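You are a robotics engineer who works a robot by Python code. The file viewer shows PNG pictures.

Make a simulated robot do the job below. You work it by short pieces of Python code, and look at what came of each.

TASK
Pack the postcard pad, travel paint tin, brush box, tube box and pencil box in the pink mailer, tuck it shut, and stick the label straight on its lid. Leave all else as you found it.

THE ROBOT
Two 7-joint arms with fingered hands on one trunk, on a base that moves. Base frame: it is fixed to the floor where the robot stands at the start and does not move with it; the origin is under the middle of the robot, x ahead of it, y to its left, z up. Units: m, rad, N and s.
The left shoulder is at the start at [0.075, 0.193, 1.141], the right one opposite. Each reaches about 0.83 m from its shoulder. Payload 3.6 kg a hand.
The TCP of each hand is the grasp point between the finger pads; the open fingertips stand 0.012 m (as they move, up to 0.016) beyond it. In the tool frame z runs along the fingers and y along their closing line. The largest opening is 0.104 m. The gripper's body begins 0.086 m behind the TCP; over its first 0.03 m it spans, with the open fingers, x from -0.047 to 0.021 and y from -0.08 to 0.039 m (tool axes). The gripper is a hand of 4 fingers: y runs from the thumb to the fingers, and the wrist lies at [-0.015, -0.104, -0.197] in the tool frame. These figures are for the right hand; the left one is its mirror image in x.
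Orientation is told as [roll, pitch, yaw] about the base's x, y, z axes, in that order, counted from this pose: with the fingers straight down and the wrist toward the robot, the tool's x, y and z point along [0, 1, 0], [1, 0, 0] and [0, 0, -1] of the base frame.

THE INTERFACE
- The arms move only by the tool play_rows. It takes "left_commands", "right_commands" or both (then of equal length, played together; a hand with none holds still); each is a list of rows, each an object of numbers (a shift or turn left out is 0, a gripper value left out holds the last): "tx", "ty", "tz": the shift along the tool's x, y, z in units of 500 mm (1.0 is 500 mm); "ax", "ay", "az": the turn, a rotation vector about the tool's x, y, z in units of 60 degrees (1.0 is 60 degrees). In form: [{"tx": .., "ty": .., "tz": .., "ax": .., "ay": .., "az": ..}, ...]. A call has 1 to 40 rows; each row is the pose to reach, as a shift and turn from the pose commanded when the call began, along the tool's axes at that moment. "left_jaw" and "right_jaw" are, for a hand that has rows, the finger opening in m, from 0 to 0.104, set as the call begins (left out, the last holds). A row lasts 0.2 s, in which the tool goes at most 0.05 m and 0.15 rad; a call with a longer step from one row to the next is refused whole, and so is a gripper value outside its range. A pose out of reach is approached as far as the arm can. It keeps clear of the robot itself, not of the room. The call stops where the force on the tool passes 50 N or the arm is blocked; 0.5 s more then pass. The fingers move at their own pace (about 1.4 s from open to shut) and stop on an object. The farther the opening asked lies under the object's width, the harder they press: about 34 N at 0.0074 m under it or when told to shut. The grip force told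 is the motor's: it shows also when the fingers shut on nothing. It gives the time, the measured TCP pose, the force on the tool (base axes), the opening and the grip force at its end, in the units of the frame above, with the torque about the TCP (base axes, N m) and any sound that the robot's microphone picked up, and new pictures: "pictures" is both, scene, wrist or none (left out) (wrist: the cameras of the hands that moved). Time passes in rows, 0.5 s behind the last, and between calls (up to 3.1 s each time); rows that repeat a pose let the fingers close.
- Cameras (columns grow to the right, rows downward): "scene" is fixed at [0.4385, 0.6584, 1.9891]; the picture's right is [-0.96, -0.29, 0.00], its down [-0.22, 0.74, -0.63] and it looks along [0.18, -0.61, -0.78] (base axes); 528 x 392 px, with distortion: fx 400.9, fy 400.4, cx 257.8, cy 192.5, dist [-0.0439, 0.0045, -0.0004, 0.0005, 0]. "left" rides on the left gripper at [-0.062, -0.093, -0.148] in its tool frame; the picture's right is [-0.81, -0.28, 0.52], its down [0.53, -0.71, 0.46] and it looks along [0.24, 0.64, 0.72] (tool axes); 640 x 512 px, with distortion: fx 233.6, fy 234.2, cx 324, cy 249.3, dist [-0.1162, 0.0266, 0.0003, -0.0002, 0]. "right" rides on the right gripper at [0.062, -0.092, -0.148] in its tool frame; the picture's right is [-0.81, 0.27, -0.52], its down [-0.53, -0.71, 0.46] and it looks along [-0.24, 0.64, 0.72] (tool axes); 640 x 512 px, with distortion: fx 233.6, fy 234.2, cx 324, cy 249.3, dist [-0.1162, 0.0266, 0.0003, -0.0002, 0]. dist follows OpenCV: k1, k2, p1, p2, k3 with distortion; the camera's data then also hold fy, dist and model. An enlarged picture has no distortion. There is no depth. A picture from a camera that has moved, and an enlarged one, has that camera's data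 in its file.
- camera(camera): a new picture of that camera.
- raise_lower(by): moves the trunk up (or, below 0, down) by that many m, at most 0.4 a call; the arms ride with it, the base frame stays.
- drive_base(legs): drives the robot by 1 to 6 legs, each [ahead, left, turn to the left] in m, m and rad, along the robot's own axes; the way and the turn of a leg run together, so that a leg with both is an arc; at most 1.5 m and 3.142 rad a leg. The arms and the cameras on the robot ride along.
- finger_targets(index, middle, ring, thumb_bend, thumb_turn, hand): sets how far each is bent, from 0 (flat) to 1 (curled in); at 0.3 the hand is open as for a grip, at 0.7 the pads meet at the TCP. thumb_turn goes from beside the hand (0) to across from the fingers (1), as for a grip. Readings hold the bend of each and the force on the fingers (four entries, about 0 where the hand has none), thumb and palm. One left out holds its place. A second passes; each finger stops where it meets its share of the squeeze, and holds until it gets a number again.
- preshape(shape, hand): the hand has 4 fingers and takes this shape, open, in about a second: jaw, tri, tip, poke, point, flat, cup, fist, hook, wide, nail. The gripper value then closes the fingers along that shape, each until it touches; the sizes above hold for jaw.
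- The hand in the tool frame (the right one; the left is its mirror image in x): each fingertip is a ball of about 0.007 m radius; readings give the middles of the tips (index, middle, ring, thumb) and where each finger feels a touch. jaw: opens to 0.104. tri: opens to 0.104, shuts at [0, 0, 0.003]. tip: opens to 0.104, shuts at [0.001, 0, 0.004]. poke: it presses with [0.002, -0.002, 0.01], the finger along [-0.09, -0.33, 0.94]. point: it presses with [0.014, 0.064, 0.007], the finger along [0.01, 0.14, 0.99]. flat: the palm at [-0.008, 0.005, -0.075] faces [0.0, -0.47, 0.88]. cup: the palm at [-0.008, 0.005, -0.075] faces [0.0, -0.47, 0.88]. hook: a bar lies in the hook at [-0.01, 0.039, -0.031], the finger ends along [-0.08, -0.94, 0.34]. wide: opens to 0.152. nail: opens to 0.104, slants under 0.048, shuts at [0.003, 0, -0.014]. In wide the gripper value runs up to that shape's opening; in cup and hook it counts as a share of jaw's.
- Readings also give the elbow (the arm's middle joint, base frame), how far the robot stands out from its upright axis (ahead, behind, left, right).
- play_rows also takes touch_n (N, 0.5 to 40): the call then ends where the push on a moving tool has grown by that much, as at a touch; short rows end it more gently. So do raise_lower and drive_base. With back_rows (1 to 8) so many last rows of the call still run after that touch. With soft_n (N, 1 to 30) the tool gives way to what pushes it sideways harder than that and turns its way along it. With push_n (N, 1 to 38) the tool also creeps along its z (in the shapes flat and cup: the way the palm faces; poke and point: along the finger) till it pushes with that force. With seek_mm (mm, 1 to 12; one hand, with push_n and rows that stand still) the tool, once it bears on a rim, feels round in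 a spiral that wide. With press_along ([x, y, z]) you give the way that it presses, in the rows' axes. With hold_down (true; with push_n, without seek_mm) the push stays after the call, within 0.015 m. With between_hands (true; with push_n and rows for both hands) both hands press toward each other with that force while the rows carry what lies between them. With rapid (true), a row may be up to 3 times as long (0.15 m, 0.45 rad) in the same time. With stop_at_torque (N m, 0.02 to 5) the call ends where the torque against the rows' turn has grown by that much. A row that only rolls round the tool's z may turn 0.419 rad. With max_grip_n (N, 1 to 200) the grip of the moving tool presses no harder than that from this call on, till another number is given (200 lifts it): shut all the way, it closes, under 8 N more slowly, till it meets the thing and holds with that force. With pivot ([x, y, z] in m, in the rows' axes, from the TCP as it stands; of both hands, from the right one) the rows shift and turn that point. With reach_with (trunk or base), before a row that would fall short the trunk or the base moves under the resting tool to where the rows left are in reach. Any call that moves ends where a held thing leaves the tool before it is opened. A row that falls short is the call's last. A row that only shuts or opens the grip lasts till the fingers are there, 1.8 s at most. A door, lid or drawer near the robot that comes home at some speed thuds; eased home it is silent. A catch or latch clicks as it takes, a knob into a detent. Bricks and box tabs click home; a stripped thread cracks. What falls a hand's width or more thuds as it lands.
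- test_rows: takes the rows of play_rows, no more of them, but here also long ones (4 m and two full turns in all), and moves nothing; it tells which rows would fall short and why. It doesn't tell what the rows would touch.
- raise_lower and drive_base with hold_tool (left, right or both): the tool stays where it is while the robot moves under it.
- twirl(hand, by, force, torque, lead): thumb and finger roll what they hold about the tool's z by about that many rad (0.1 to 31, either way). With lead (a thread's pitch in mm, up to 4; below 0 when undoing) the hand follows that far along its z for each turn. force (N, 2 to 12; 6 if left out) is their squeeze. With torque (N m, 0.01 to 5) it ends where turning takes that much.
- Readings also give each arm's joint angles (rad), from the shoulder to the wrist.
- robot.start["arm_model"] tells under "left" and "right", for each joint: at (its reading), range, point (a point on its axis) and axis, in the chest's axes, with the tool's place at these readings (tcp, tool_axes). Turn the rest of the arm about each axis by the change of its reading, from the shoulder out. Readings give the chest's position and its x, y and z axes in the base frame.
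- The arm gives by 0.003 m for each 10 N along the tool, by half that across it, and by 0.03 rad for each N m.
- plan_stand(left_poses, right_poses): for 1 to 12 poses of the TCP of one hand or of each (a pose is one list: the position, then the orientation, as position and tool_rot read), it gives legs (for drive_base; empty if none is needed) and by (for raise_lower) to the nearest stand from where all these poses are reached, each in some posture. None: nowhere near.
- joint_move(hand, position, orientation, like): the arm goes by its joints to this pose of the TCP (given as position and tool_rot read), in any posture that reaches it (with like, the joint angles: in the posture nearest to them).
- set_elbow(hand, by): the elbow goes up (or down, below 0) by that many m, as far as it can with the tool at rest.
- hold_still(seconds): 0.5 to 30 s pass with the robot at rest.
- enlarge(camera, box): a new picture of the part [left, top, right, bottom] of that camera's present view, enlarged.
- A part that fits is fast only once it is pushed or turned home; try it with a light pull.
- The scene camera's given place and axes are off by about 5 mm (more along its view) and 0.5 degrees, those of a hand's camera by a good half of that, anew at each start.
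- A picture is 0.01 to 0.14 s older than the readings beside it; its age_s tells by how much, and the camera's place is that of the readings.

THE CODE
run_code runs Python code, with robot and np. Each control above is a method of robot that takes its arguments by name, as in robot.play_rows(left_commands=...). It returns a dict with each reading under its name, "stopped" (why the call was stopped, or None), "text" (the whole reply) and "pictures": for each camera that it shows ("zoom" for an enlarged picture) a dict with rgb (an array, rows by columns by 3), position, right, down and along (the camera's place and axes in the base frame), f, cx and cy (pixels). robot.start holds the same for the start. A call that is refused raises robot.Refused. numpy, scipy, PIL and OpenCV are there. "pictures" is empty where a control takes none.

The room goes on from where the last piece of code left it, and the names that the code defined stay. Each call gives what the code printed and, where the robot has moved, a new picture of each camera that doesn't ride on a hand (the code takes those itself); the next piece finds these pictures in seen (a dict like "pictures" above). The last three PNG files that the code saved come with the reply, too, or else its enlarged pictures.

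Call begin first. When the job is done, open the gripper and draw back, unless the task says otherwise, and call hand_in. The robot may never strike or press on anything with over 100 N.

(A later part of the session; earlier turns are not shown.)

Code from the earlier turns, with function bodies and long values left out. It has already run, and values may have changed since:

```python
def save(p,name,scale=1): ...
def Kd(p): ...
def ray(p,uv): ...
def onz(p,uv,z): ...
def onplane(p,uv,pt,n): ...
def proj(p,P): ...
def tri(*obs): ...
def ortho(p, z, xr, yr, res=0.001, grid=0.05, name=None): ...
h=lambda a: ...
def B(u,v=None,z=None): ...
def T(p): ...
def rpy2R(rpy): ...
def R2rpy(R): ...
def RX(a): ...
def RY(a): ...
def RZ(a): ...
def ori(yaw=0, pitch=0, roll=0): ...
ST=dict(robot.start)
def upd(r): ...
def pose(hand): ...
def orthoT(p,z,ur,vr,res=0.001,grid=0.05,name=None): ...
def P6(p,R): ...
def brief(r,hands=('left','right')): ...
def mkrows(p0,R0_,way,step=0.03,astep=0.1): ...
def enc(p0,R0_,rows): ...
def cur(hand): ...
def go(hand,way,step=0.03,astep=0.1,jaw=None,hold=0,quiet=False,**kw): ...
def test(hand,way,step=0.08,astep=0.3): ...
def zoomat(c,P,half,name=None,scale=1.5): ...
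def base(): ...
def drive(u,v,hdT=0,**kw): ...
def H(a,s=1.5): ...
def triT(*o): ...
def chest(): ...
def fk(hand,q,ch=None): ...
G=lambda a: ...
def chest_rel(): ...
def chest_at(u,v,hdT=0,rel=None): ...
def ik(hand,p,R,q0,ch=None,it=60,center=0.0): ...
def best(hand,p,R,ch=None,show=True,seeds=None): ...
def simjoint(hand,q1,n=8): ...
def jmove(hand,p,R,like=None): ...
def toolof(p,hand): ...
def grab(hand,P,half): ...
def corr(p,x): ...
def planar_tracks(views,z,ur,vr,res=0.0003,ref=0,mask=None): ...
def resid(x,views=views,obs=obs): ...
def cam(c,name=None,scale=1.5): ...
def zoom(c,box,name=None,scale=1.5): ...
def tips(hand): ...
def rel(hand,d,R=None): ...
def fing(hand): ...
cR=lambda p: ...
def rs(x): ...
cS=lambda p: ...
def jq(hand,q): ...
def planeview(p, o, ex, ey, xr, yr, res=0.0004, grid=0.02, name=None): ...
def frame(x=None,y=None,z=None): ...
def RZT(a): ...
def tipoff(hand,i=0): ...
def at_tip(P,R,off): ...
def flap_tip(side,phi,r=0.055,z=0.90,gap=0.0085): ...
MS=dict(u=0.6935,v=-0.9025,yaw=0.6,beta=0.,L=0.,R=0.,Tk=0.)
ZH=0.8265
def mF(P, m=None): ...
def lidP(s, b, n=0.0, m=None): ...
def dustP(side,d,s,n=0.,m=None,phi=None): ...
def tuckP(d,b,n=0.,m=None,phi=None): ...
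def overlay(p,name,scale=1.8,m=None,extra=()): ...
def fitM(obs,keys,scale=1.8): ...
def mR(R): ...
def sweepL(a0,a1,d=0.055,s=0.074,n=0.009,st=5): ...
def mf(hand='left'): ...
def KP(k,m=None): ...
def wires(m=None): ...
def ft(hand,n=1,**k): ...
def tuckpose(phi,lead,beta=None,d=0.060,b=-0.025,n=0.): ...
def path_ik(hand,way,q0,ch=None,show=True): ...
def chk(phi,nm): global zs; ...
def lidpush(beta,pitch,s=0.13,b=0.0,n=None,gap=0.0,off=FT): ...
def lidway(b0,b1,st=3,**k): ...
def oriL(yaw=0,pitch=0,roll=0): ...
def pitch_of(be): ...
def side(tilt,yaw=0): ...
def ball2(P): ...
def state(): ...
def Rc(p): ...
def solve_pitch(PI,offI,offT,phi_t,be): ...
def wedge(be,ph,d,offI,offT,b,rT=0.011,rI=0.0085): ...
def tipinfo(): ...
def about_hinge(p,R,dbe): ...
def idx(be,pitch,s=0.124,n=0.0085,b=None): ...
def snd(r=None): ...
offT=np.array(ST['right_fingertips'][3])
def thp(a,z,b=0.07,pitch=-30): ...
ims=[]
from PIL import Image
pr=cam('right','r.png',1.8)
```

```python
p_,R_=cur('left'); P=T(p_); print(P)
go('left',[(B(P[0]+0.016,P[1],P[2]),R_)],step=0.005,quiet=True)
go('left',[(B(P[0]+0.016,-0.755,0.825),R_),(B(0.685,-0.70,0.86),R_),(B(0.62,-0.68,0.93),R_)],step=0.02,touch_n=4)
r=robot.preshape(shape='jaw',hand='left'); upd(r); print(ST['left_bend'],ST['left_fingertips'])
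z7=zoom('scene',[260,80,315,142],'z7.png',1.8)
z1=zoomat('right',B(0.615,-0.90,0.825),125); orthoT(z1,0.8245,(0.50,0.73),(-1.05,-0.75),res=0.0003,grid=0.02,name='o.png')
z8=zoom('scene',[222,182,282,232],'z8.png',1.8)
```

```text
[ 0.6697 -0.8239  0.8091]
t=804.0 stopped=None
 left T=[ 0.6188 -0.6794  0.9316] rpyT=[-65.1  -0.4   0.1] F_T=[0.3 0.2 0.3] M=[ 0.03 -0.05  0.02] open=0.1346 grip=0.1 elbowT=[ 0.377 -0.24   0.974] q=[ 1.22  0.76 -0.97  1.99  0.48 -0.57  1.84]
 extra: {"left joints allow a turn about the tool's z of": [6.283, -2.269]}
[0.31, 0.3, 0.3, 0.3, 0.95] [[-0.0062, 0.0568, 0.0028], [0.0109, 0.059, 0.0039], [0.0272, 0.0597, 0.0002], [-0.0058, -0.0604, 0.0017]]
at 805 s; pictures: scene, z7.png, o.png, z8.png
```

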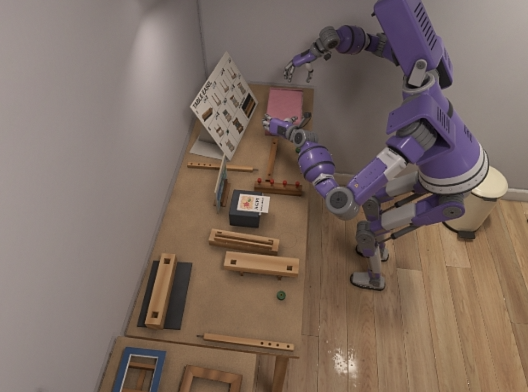

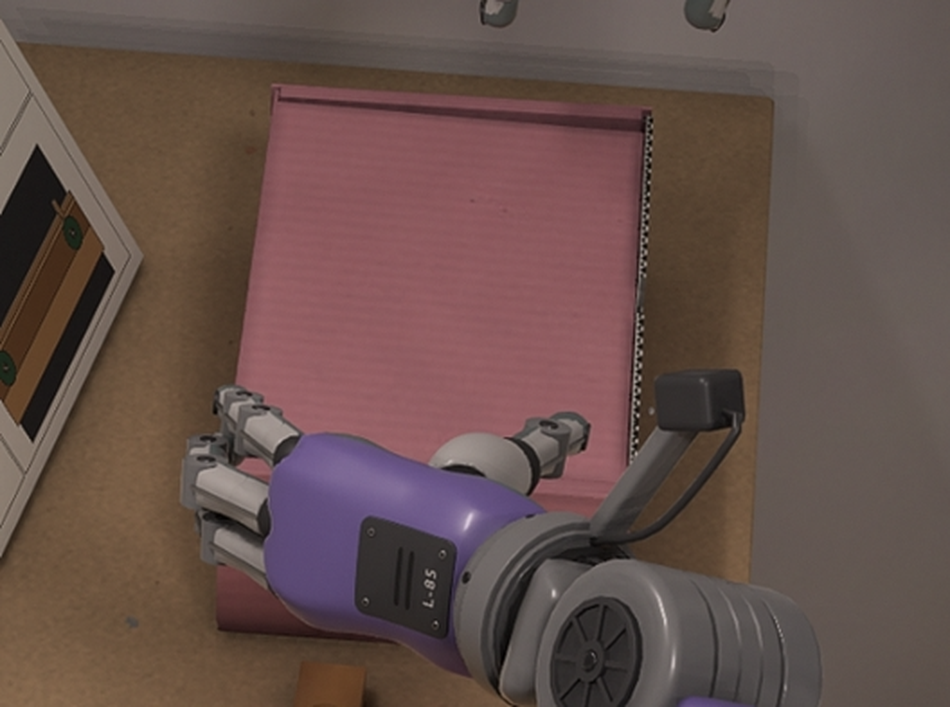

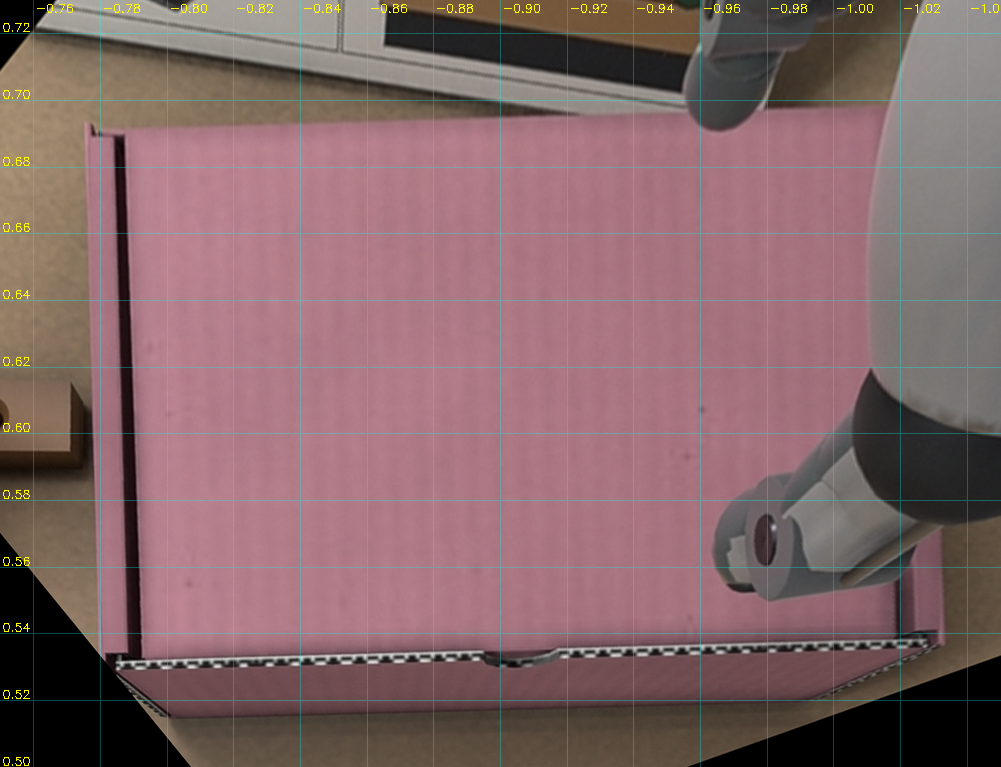

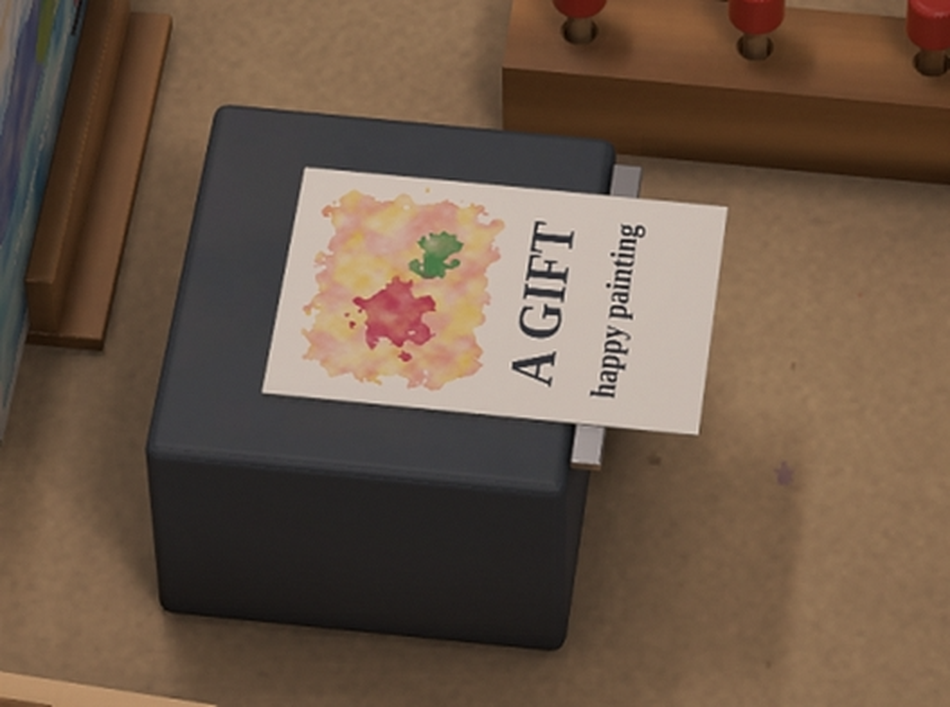

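```python
MS.update({'u':0.693,'v':-0.9015,'yaw':1.6,'beta':93,'Tk':88})
q0=np.array(ST['right_joint angles'])
for st in [(0.0,-0.17,0),(0.02,-0.2,5),(-0.03,-0.2,0)]:
    print(st); ch=chest_at(*st)
    path_ik('right',[(B(0.52,-0.327,0.95),oriL(0,-40)),(B(0.56,-0.327,0.83),oriL(0,-65)),(B(0.632,-0.327,0.817),oriL(0,-65)),(B(0.65,-0.327,0.90),oriL(0,-55))],q0,ch)
for st in [(0.05,-0.62,-12),(0.02,-0.62,-15)]:
    print(st); ch=chest_at(*st)
    path_ik('right',[(B(0.6,-0.90,0.95),oriL(1.6,-50)),(B(0.57,-0.90,0.86),oriL(1.6,-60)),(B(0.50,-0.90,0.86),oriL(1.6,-60))],q0,ch)
    path_ik('left',[(B(0.65,-0.90,0.83),oriL(-60,-35))],np.array(ST['left_joint angles']),ch)
wl=[(B(0.58,-0.58,0.97),oriL(-45,-45,20)),(B(0.56,-0.45,1.0),oriL(-20,-40))]
path_ik('left',wl,np.array(ST['left_joint angles']))
```

```text
(0.0, -0.17, 0)
  T [ 0.52  -0.327  0.95 ] e 0.000 m 0.08 [ 1.03  0.93 -0.87  2.43 -0.23 -1.29  1.23] elbow [ 0.19  -0.597  0.976] wrist [ 0.313 -0.342  1.034]
  T [ 0.56  -0.327  0.83 ] e 0.000 m 0.72 [ 0.72  0.68 -0.91  1.8  -1.41 -0.93  1.98] elbow [ 0.141 -0.54   0.897] wrist [ 0.337 -0.342  0.819]
  T [ 0.632 -0.327  0.817] e 0.000 m 0.90 [ 0.89  0.56 -0.92  1.51 -1.45 -0.83  2.11] elbow [ 0.189 -0.508  0.894] wrist [ 0.409 -0.342  0.806]
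  T [ 0.65  -0.327  0.9  ] e 0.000 m 0.70 [ 0.98  0.64 -0.79  1.81 -0.75 -0.78  1.46] elbow [ 0.208 -0.53   0.918] wrist [ 0.429 -0.342  0.928]
(0.02, -0.2, 5)
  T [ 0.52  -0.327  0.95 ] e 0.006 m 0.00 [ 0.96  0.93 -0.88  2.51 -0.33 -1.43  1.25] elbow [ 0.235 -0.61   0.968] wrist [ 0.319 -0.34   1.031]
  T [ 0.56  -0.327  0.83 ] e 0.000 m 0.63 [ 0.69  0.75 -0.99  1.89 -1.37 -1.12  1.93] elbow [ 0.185 -0.572  0.906] wrist [ 0.337 -0.342  0.819]
  T [ 0.632 -0.327  0.817] e 0.000 m 0.88 [ 0.85  0.65 -0.98  1.63 -1.36 -1.    2.03] elbow [ 0.224 -0.543  0.901] wrist [ 0.409 -0.342  0.806]
  T [ 0.65  -0.327  0.9  ] e 0.000 m 0.57 [ 0.94  0.73 -0.85  1.94 -0.77 -0.95  1.51] elbow [ 0.244 -0.565  0.928] wrist [ 0.428 -0.342  0.928]
(-0.03, -0.2, 0)
  T [ 0.52  -0.327  0.95 ] e 0.000 m 0.20 [ 1.13  0.79 -0.93  2.31 -0.23 -1.32  1.18] elbow [ 0.194 -0.596  0.962] wrist [ 0.313 -0.342  1.034]
  T [ 0.56  -0.327  0.83 ] e 0.000 m 0.82 [ 0.83  0.59 -0.97  1.69 -1.38 -0.94  1.95] elbow [ 0.143 -0.544  0.89 ] wrist [ 0.337 -0.342  0.819]
  T [ 0.632 -0.327  0.817] e 0.000 m 0.87 [ 1.    0.47 -0.98  1.37 -1.43 -0.84  2.11] elbow [ 0.19  -0.509  0.895] wrist [ 0.409 -0.342  0.806]
  T [ 0.65  -0.327  0.9  ] e 0.000 m 0.84 [ 1.08  0.53 -0.84  1.68 -0.76 -0.77  1.45] elbow [ 0.208 -0.529  0.917] wrist [ 0.429 -0.342  0.928]
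(0.05, -0.62, -12)
  T [ 0.6  -0.9   0.95] e 0.000 m 0.41 [ 0.88  0.85 -0.6   2.1  -0.22 -0.63  1.09] elbow [ 0.133 -1.061  0.949] wrist [ 0.382 -0.921  0.997]
  T [ 0.57 -0.9   0.86] e 0.000 m 0.61 [ 0.43  0.41 -0.2   1.9  -0.97 -0.07  1.34] elbow [ 0.059 -0.939  0.855] wrist [ 0.347 -0.921  0.868]
  T [ 0.5  -0.9   0.86] e 0.000 m 0.43 [ 0.17  0.37 -0.05  2.09 -1.01  0.02  1.34] elbow [-0.012 -0.916  0.861] wrist [ 0.277 -0.921  0.868]
  T [ 0.65 -0.9   0.83] e 0.000 m 0.61 [ 1.62  0.21 -1.52  1.18  0.14 -0.19  1.06] elbow [ 0.442 -0.469  1.005] wrist [ 0.564 -0.72   0.932]
(0.02, -0.62, -15)
  T [ 0.6  -0.9   0.95] e 0.000 m 0.56 [ 1.01  0.71 -0.66  1.96 -0.14 -0.59  0.96] elbow [ 0.126 -1.042  0.937] wrist [ 0.382 -0.921  0.997]
  T [ 0.57 -0.9   0.86] e 0.000 m 0.74 [ 0.58  0.36 -0.29  1.78 -0.77 -0.06  1.13] elbow [ 0.059 -0.934  0.853] wrist [ 0.347 -0.921  0.868]
  T [ 0.5  -0.9   0.86] e 0.000 m 0.53 [ 0.34  0.4  -0.19  1.99 -0.78 -0.04  1.13] elbow [-0.012 -0.93   0.855] wrist [ 0.277 -0.921  0.868]
  T [ 0.65 -0.9   0.83] e 0.000 m 0.64 [ 1.65  0.24 -1.54  1.08  0.22 -0.11  1.03] elbow [ 0.424 -0.48   1.014] wrist [ 0.564 -0.72   0.932]
  T [ 0.58 -0.58  0.97] e 0.000 m 0.04 [ 1.3   1.02 -1.22  2.47 -0.34 -1.04  1.16] elbow [ 0.358 -0.183  1.02 ] wrist [ 0.395 -0.47   1.031]
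  T [ 0.56 -0.45  1.  ] e 0.032 m 0.00 [ 1.28  1.57 -1.07  2.51 -0.12 -0.73  1.61] elbow [ 0.259 -0.105  1.136] wrist [ 0.402 -0.349  1.076]
at 805 s; pictures: none, as the robot has not moved
```

```python
wl=[(B(0.66,-0.60,0.97),oriL(-55,-45,25)),(B(0.68,-0.52,1.0),oriL(-30,-30))]
path_ik('left',wl,np.array(ST['left_joint angles']))
go('left',wl,step=0.03,astep=0.1,jaw=0.0)
go('right',[(B(0.60,-0.86,0.98),oriL(-5,-30))],step=0.03,astep=0.1)
r=robot.preshape(shape='tri',hand='right'); upd(r); print(ST['right_fingertips'],ST['right_bend'])
drive(-0.02,-0.18,0)
print(base()); brief(ST) if False else None
print(T(cur('left')[0]),T(cur('right')[0]))
pr=cam('right','r.png',1.8)
```

```text
T [ 0.66 -0.6   0.97] e 0.000 m 0.36 [ 1.44  0.95 -1.23  2.15 -0.24 -0.7   1.12] elbow [ 0.384 -0.201  1.03 ] wrist [ 0.485 -0.472  1.027]
  T [ 0.68 -0.52  1.  ] e 0.000 m 0.41 [ 1.77  1.14 -1.28  2.11  0.58 -0.75  0.97] elbow [ 0.373 -0.166  1.103] wrist [ 0.524 -0.412  1.119]
t=809.6 stopped=None
 left T=[ 0.6783 -0.5188  1.0011] rpyT=[  0.5 -30.4 -30.3] F_T=[ 0.6 -0.2  0.7] M=[-0.03  0.01 -0.01] open=0.0208 grip=0.0 elbowT=[ 0.369 -0.163  1.103] q=[ 1.74  1.14 -1.25  2.12  0.57 -0.75  0.97]
 extra: {"left joints allow a turn about the tool's z of": [0.349, -2.269]}
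t=811.6 stopped=None
 right T=[ 0.5999 -0.8598  0.9798] rpyT=[ -0.2 -29.8  -4.6] F_T=[-0.8  0.2 -0.3] M=[0.01 0.01 0.01] open=0.0637 grip=0.0 elbowT=[ 0.21  -1.052  1.015] q=[ 1.26  0.96 -0.76  2.25  0.31 -1.19  0.99]
 extra: {"right joints allow a turn about the tool's z of": [1.047, -4.014]}
[[0.0076, 0.058, 0.0036], [-0.0093, 0.0584, 0.0042], [-0.0255, -0.0064, -0.0509], [-0.0008, -0.0596, 0.0018]] [0.31, 0.3, 0.92, 0.35, 0.97]
t=817.3 stopped=None
 left T=[ 0.5672 -0.0041  1.0013] rpyT=[  0.1 -30.6 -19.9] F_T=[0.4 0.2 0.3] M=[ 0.03 -0.02  0.03] open=0.0000 grip=23.8 elbowT=[0.204 0.286 1.099] q=[ 1.73  1.14 -1.25  2.12  0.57 -0.74  0.97]
 right T=[ 0.5492 -0.3529  0.9785] rpyT=[ -0.3 -29.6   5.7] F_T=[ 0.3 -1.   0.7] M=[ 0.03 -0.06  0.01] open=0.0961 grip=0.1 elbowT=[ 0.201 -0.611  1.014] q=[ 1.26  0.96 -0.76  2.25  0.32 -1.19  0.98]
base T [-0.0212 -0.1737] headingT -0.0 stands out [0.633, 0.265, 0.535, 0.511] chestT [ 0.0357 -0.1755  1.1564] tilt 29.3 travel [-0.379, 0.157]
base T [-0.0212 -0.1737] headingT -0.0 stands out [0.633, 0.265, 0.535, 0.511] chestT [ 0.0357 -0.1755  1.1564] tilt 29.3 travel [-0.379, 0.157]
None
[ 0.5672 -0.0041  1.0013] [ 0.5492 -0.3529  0.9785]
at 818 s; pictures: scene, r.png
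```

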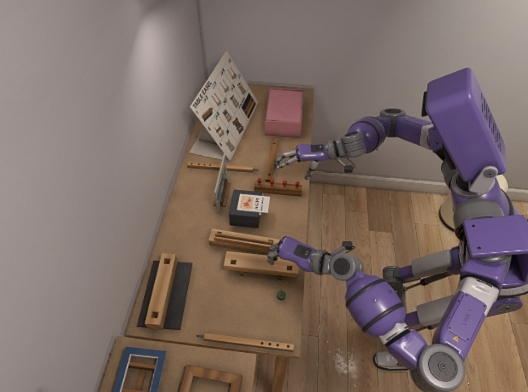

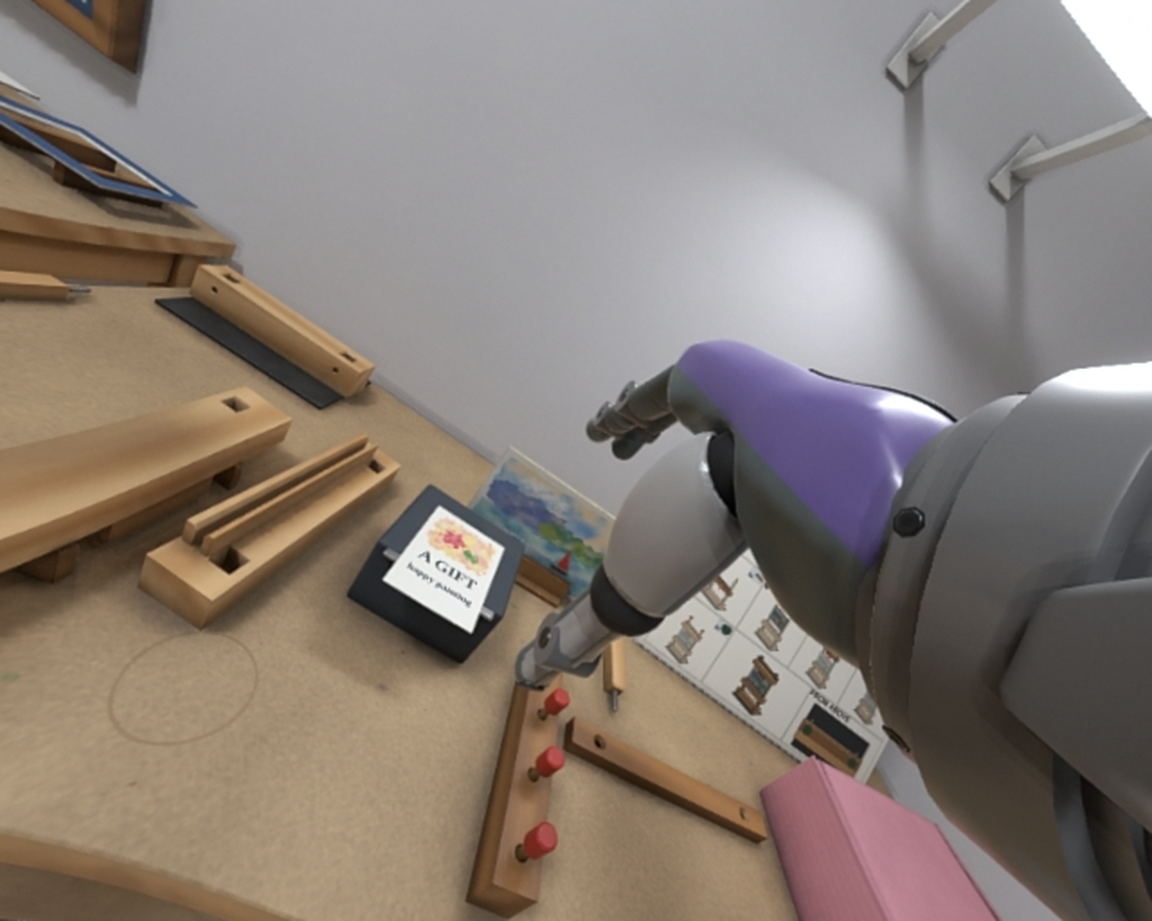

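```python
za=zoomat('right',B(0.67,-0.327,0.817),55,'za.png',1.8)
go('right',[(B(0.56,-0.335,0.90),oriL(0,-48)),(B(0.575,-0.327,0.845),oriL(0,-62))],step=0.025,astep=0.08,jaw=0.03,touch_n=5)
zb=zoomat('right',B(0.66,-0.327,0.817),60,'zb.png',1.8)
for z in (za,zb):
    print([np.round(np.array(proj(z,B(u,v,0.817))).ravel()*1.8) for u,v in [(0.622,-0.288),(0.622,-0.365),(0.736,-0.288),(0.736,-0.365)]])
print(ST['right_fingertips'])
```

```text
t=826.4 stopped=None
 right T=[ 0.5767 -0.3268  0.844 ] rpyT=[  0.2 -62.2  -0.1] F_T=[-0.5 -0.7 -0.3] M=[-0.01 -0.03  0.  ] open=0.0294 grip=0.1 elbowT=[ 0.14  -0.529  0.888] q=[ 0.76  0.61 -0.81  1.77 -1.28 -0.81  1.84]
 extra: {"right joints allow a turn about the tool's z of": [2.443, -2.094]}
[array([220., 507.]), array([719., 803.]), array([548.,  96.]), array([909., 328.])]
[array([332., 325.]), array([949., 667.]), array([276., 243.]), array([703., 483.])]
[[0.0086, 0.0219, 0.004], [-0.0084, 0.0222, 0.0038], [-0.0242, -0.0071, -0.0551], [-0.0008, -0.0223, 0.003]]
at 826 s; pictures: scene, za.png, zb.png
```

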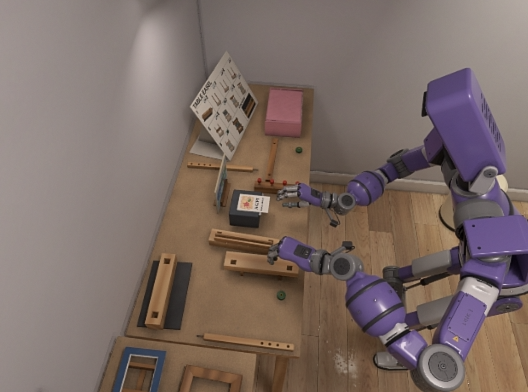

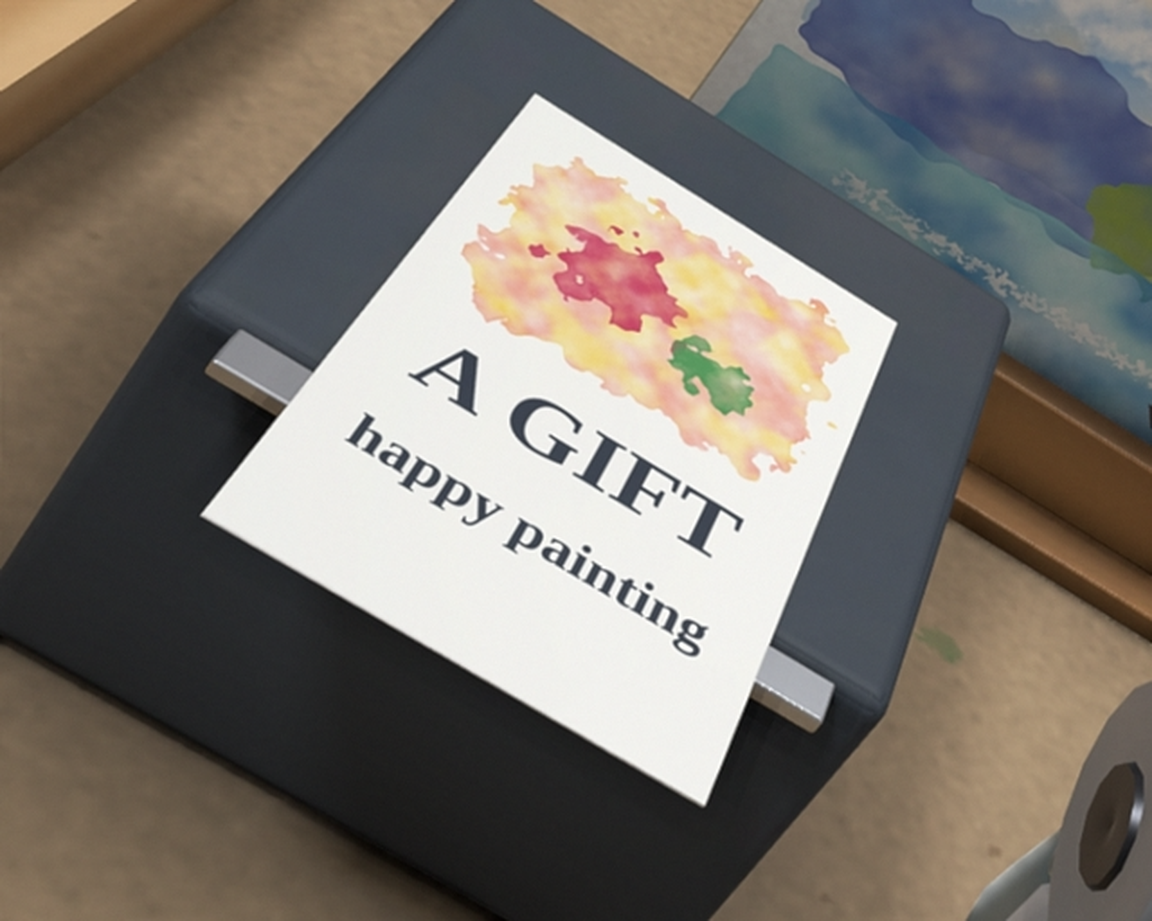

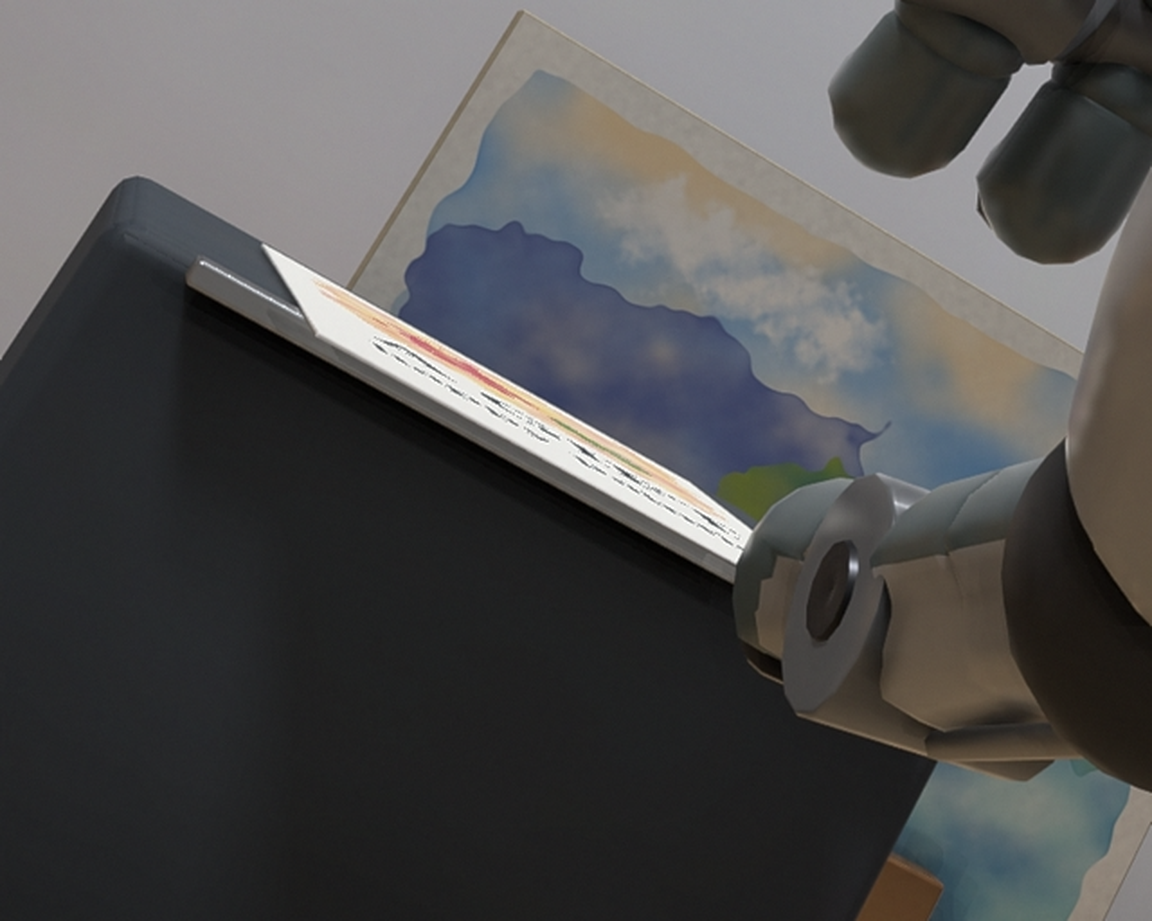

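```python
def px(x,y): return (x/1.8,y/1.8)
try:
    print(triT((za,px(201,516)),(zb,px(317,337))))
    print(triT((za,px(535,94)),(zb,px(262,244))))
    print(triT((za,px(206,368)),(zb,px(200,257))))
except Exception as e: print(e)
for nm,q in dict(NL=(201,516),NR=(706,804),FL=(535,94),FR=(897,323),barL=(206,368),barR=(822,719)).items():
    print(nm,np.round(T(onz(za,px(*q),0.8167)),4))
```

```text
(array([ 0.6207, -0.287 ,  0.8154]), [0.0002, 0.0002])
(array([ 0.7359, -0.2862,  0.8159]), [0.0001, 0.0001])
(array([ 0.6428, -0.2746,  0.8153]), [0.0001, 0.0001])
NL [ 0.6196 -0.2868  0.8167]
NR [ 0.6211 -0.3635  0.8167]
FL [ 0.7348 -0.2861  0.8167]
FR [ 0.7358 -0.3627  0.8167]
barL [ 0.6414 -0.2748  0.8167]
barR [ 0.6448 -0.3748  0.8167]
at 826 s; pictures: none, as the robot has not moved
```

```python
RG=oriL(0.6,-68); PG=np.array([0.6312,-0.3253,0.8169])
go('right',[(B(0.59,PG[1],PG[2]+0.002),RG)],step=0.01,astep=0.05,touch_n=4)
zb=zoomat('right',B(0.625,-0.327,0.817),60,'zb.png',1.8)
go('right',[(B(*PG),RG)],step=0.005,touch_n=2.5,hold=2); mf('right'); print(tips('right'))
zc=zoomat('right',B(0.625,-0.327,0.817),70,'zc.png',1.8)
z8=zoom('scene',[240,185,290,225],'z8.png',1.8)
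```

```text
t=828.1 stopped=None
 right T=[ 0.5907 -0.3243  0.8182] rpyT=[ -0.3 -68.2   0.7] F_T=[ 0.7 -0.1  0.8] M=[ 0.02 -0.01  0.02] open=0.0294 grip=0.2 elbowT=[ 0.151 -0.511  0.885] q=[ 0.8   0.55 -0.87  1.54 -1.58 -0.86  2.14]
 extra: {"right joints allow a turn about the tool's z of": [2.967, -1.222]}
t=830.5 stopped=None
 right T=[ 0.6318 -0.3265  0.819 ] rpyT=[ -0.4 -68.2   0.7] F_T=[ 0.4  1.  -0.4] M=[-0.01 -0.03  0.03] open=0.0294 grip=0.0 elbowT=[ 0.181 -0.493  0.888] q=[ 0.91  0.48 -0.88  1.38 -1.6  -0.81  2.21]
 extra: {'left_mean force': [-0.39, 0.48, 0.11], 'right_mean force': [0.23, 0.45, -0.38], "right joints allow a turn about the tool's z of": [3.316, -5.236]}
  meanF [ 0.3   0.4  -0.38] ff [0.1, 0.0, 0.0, 0.0, 0.0, 0.1] touch [None, None, None, [0.0016, -0.036, 0.0048]]
[[ 0.6436 -0.3178  0.8378]
 [ 0.6436 -0.3348  0.8382]
 [ 0.5782 -0.351   0.8329]
 [ 0.6263 -0.3274  0.7972]]
at 831 s; pictures: scene, zb.png, zc.png, z8.png
```

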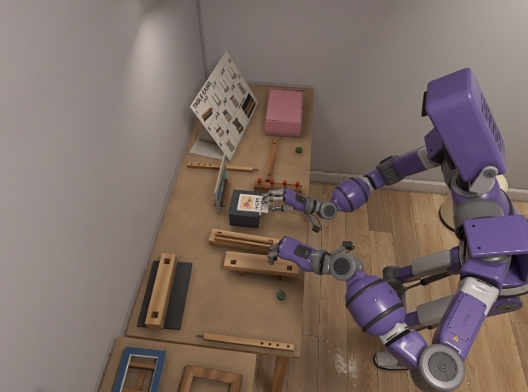

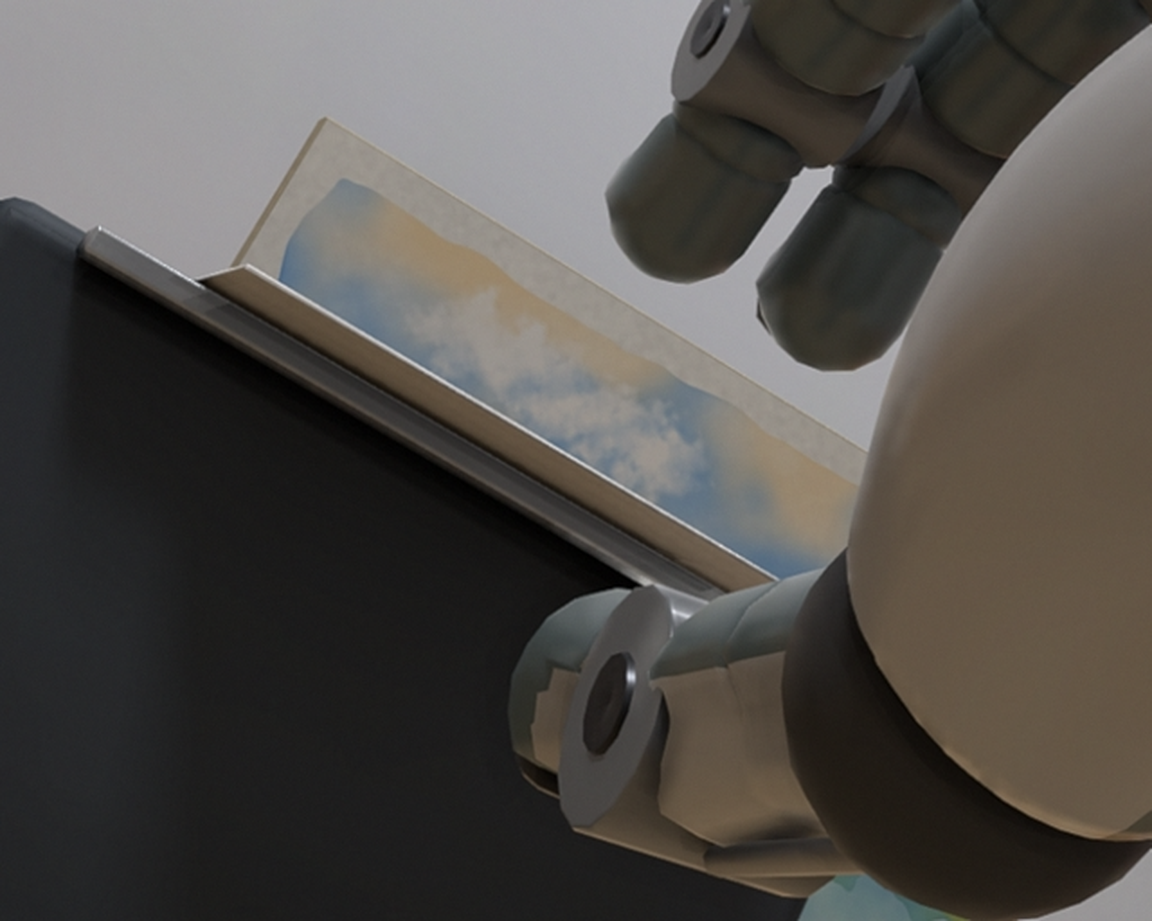

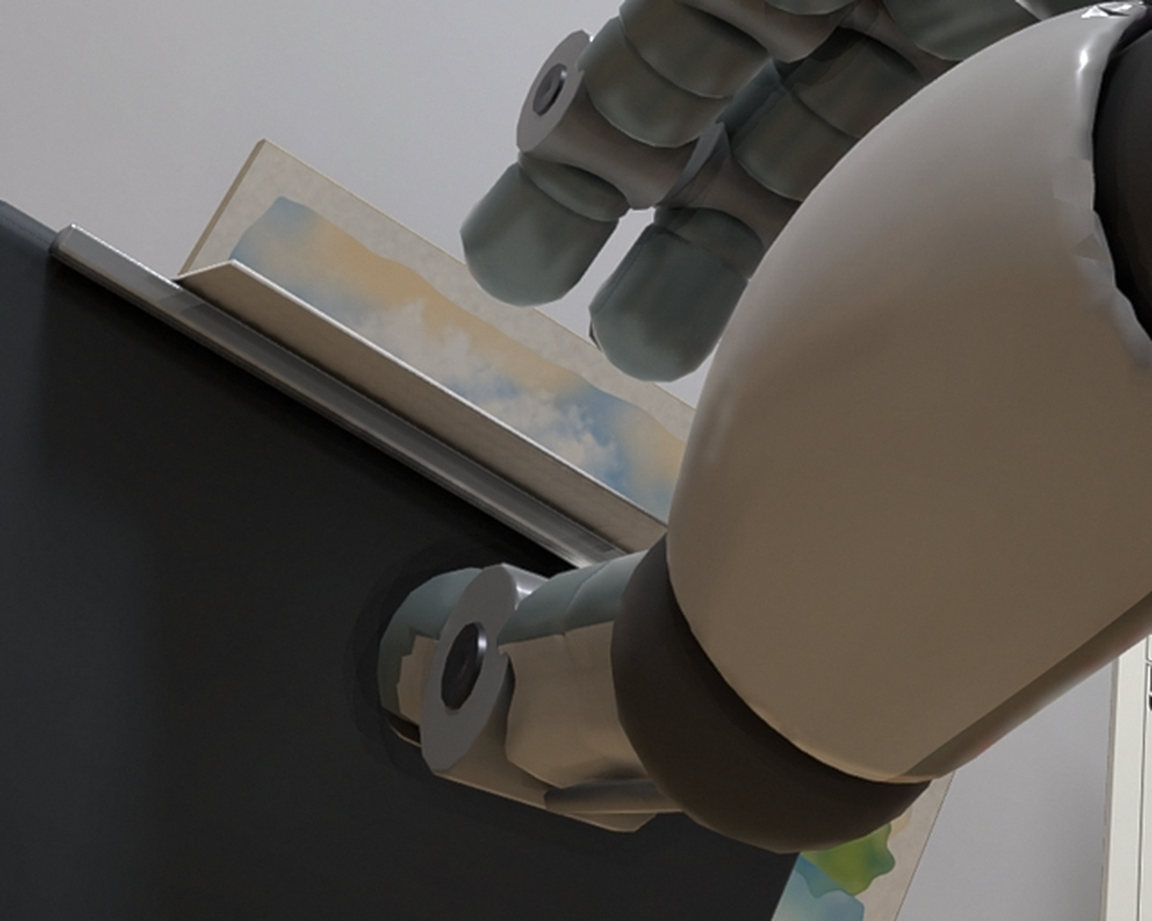

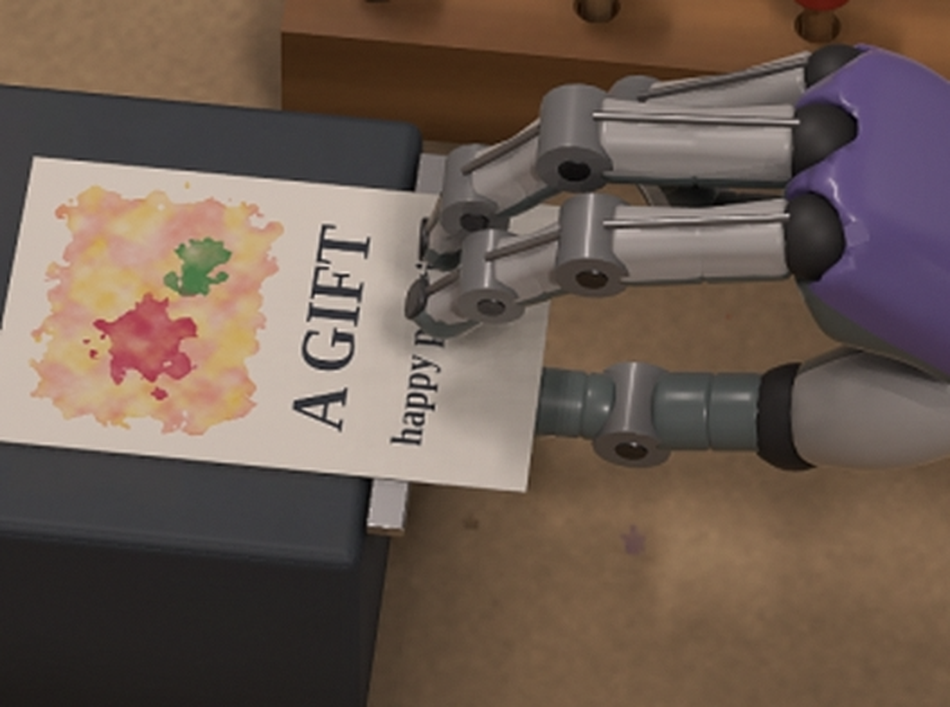

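```python
go('right',[(B(*(PG+np.array([0,0.0007,-0.0015]))),RG)],step=0.002,hold=2,quiet=True); print(T(pose('right')[0]))
go('right',rel('right',(0,0,0)),jaw=0.0,max_grip_n=10,hold=6); mf('right'); print(tips('right'),ST['right_fingertips'])
zc=zoomat('right',B(0.625,-0.327,0.817),70,'zc.png',1.8)
z8=zoom('scene',[235,185,285,225],'z8.png',1.8)
```

```text
[ 0.6313 -0.3242  0.8163]
t=833.8 stopped=None
 right T=[ 0.6314 -0.3252  0.8182] rpyT=[ -0.5 -68.4   0.7] F_T=[ 2.5 -0.6  1. ] M=[-0.03 -0.11 -0.01] open=0.0000 grip=10.1 elbowT=[ 0.18  -0.492  0.888] q=[ 0.91  0.48 -0.88  1.37 -1.61 -0.82  2.22]
 extra: {'left_mean force': [0.09, -0.11, 0.15], 'right_mean force': [0.82, -0.14, 1.65], 'right_touch': [[0.0098, 0.0001, 0.0059], [-0.0053, 0.0012, 0.0091], None, [0.0011, -0.0028, -0.0012]], "right joints allow a turn about the tool's z of": [3.316, -5.236]}
  meanF [ 0.78 -0.28  1.65] ff [4.5, 7.0, 0.0, 0.0, 8.8, 0.1] touch [[0.0098, 0.0001, 0.0059], [-0.0053, 0.0012, 0.0091], None, [0.0011, -0.0028, -0.0012]]
[[ 0.6373 -0.3167  0.8221]
 [ 0.6379 -0.3329  0.8214]
 [ 0.5687 -0.3507  0.8361]
 [ 0.6316 -0.3243  0.8095]] [[0.0085, 0.0058, 0.0041], [-0.0077, 0.0053, 0.0048], [-0.0252, -0.0066, -0.065], [0.001, -0.008, 0.0034]]
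at 834 s; pictures: scene, zc.png, z8.png
```

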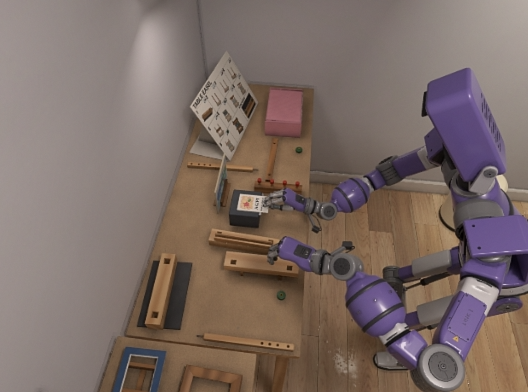

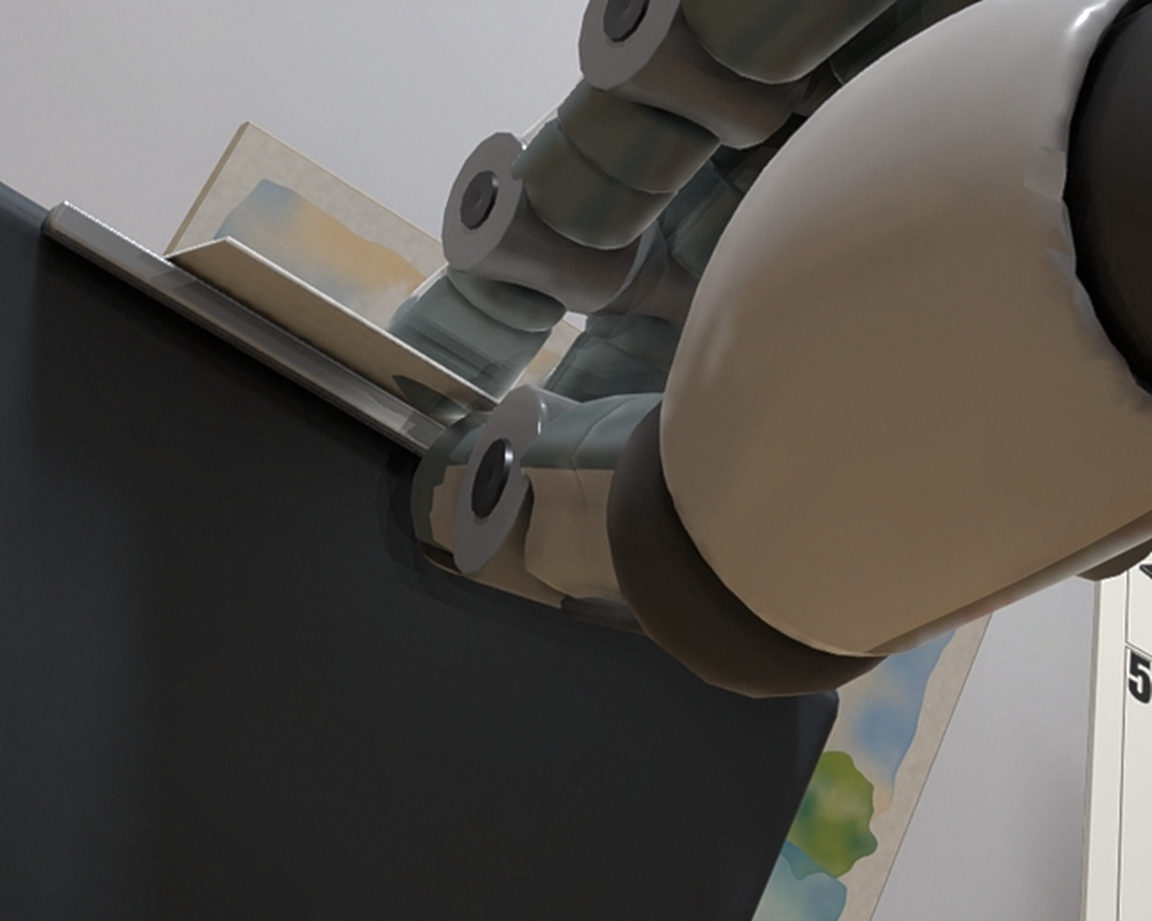

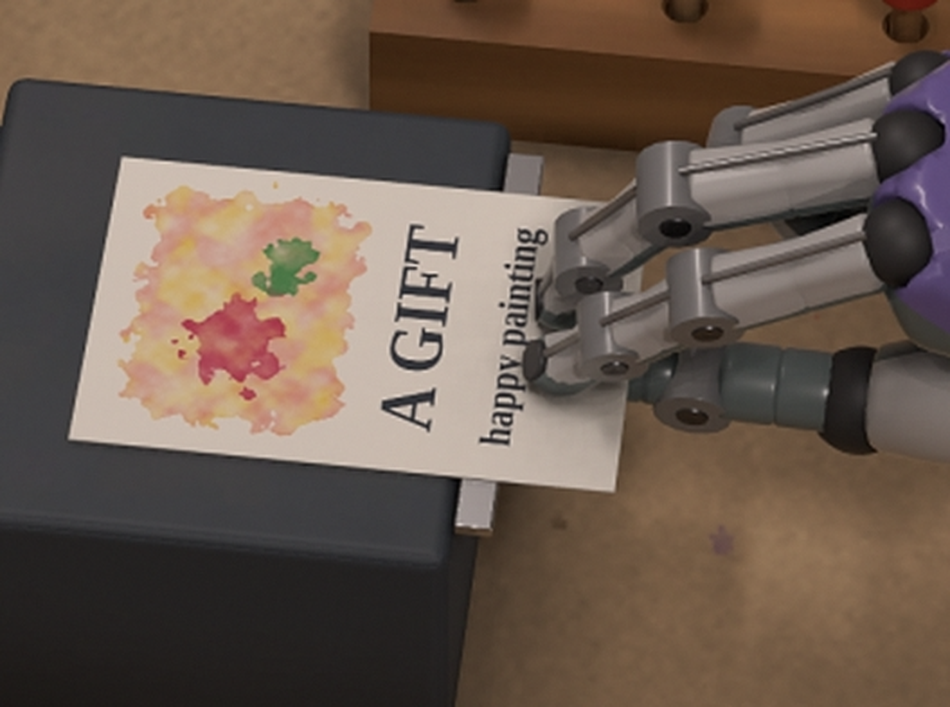

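```python
for i in range(5):
    go('right',rel('right',(-0.0007,0,0.002)),step=0.001,hold=2,touch_n=6,quiet=True); print(np.round(T(pose('right')[0]),4),ST['stopped'],end=' '); mf('right')
    if abs(ST['right_mean force'][2])>6: break
zc=zoomat('right',B(0.625,-0.327,0.817),70,'zc.png',1.8)
z8=zoom('scene',[225,180,285,230],'z8.png',1.8)
```

```text
[ 0.6308 -0.3242  0.8197] None   meanF [ 0.47 -0.13  0.83] ff [4.3, 5.8, 0.1, 0.0, 9.1, 0.1] touch [[0.0087, -0.0011, 0.0046], [-0.0056, 0.0005, 0.0073], None, [0.001, -0.0035, -0.0008]]
[ 0.6298 -0.3241  0.822 ] None   meanF [-0.25 -0.1   0.59] ff [4.2, 5.5, 0.0, 0.1, 8.9, 0.0] touch [[0.009, -0.0015, 0.0052], [-0.0065, -0.0003, 0.0083], None, [0.0008, -0.0042, -0.0005]]
[ 0.6296 -0.3232  0.8226] None   meanF [-0.55  0.1   0.58] ff [4.7, 5.6, 0.0, 0.1, 9.4, 0.0] touch [[0.0094, -0.0008, 0.0052], [-0.007, -0.0004, 0.0065], None, [0.0009, -0.0038, -0.0013]]
[ 0.6276 -0.3252  0.8252] None   meanF [0.2  0.19 0.56] ff [4.3, 5.1, 0.1, 0.0, 9.1, 0.0] touch [[0.0081, -0.0012, 0.0051], [-0.0065, -0.0014, 0.0068], None, [0.0011, -0.0032, -0.0002]]
[ 0.6277 -0.3242  0.8261] None   meanF [0.36 0.14 0.46] ff [4.4, 4.9, 0.0, 0.0, 8.9, 0.0] touch [[0.0084, -0.0012, 0.0062], [-0.0063, -0.001, 0.0059], None, [0.001, -0.0027, 0.0013]]
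at 840 s; pictures: scene, zc.png, z8.png
```

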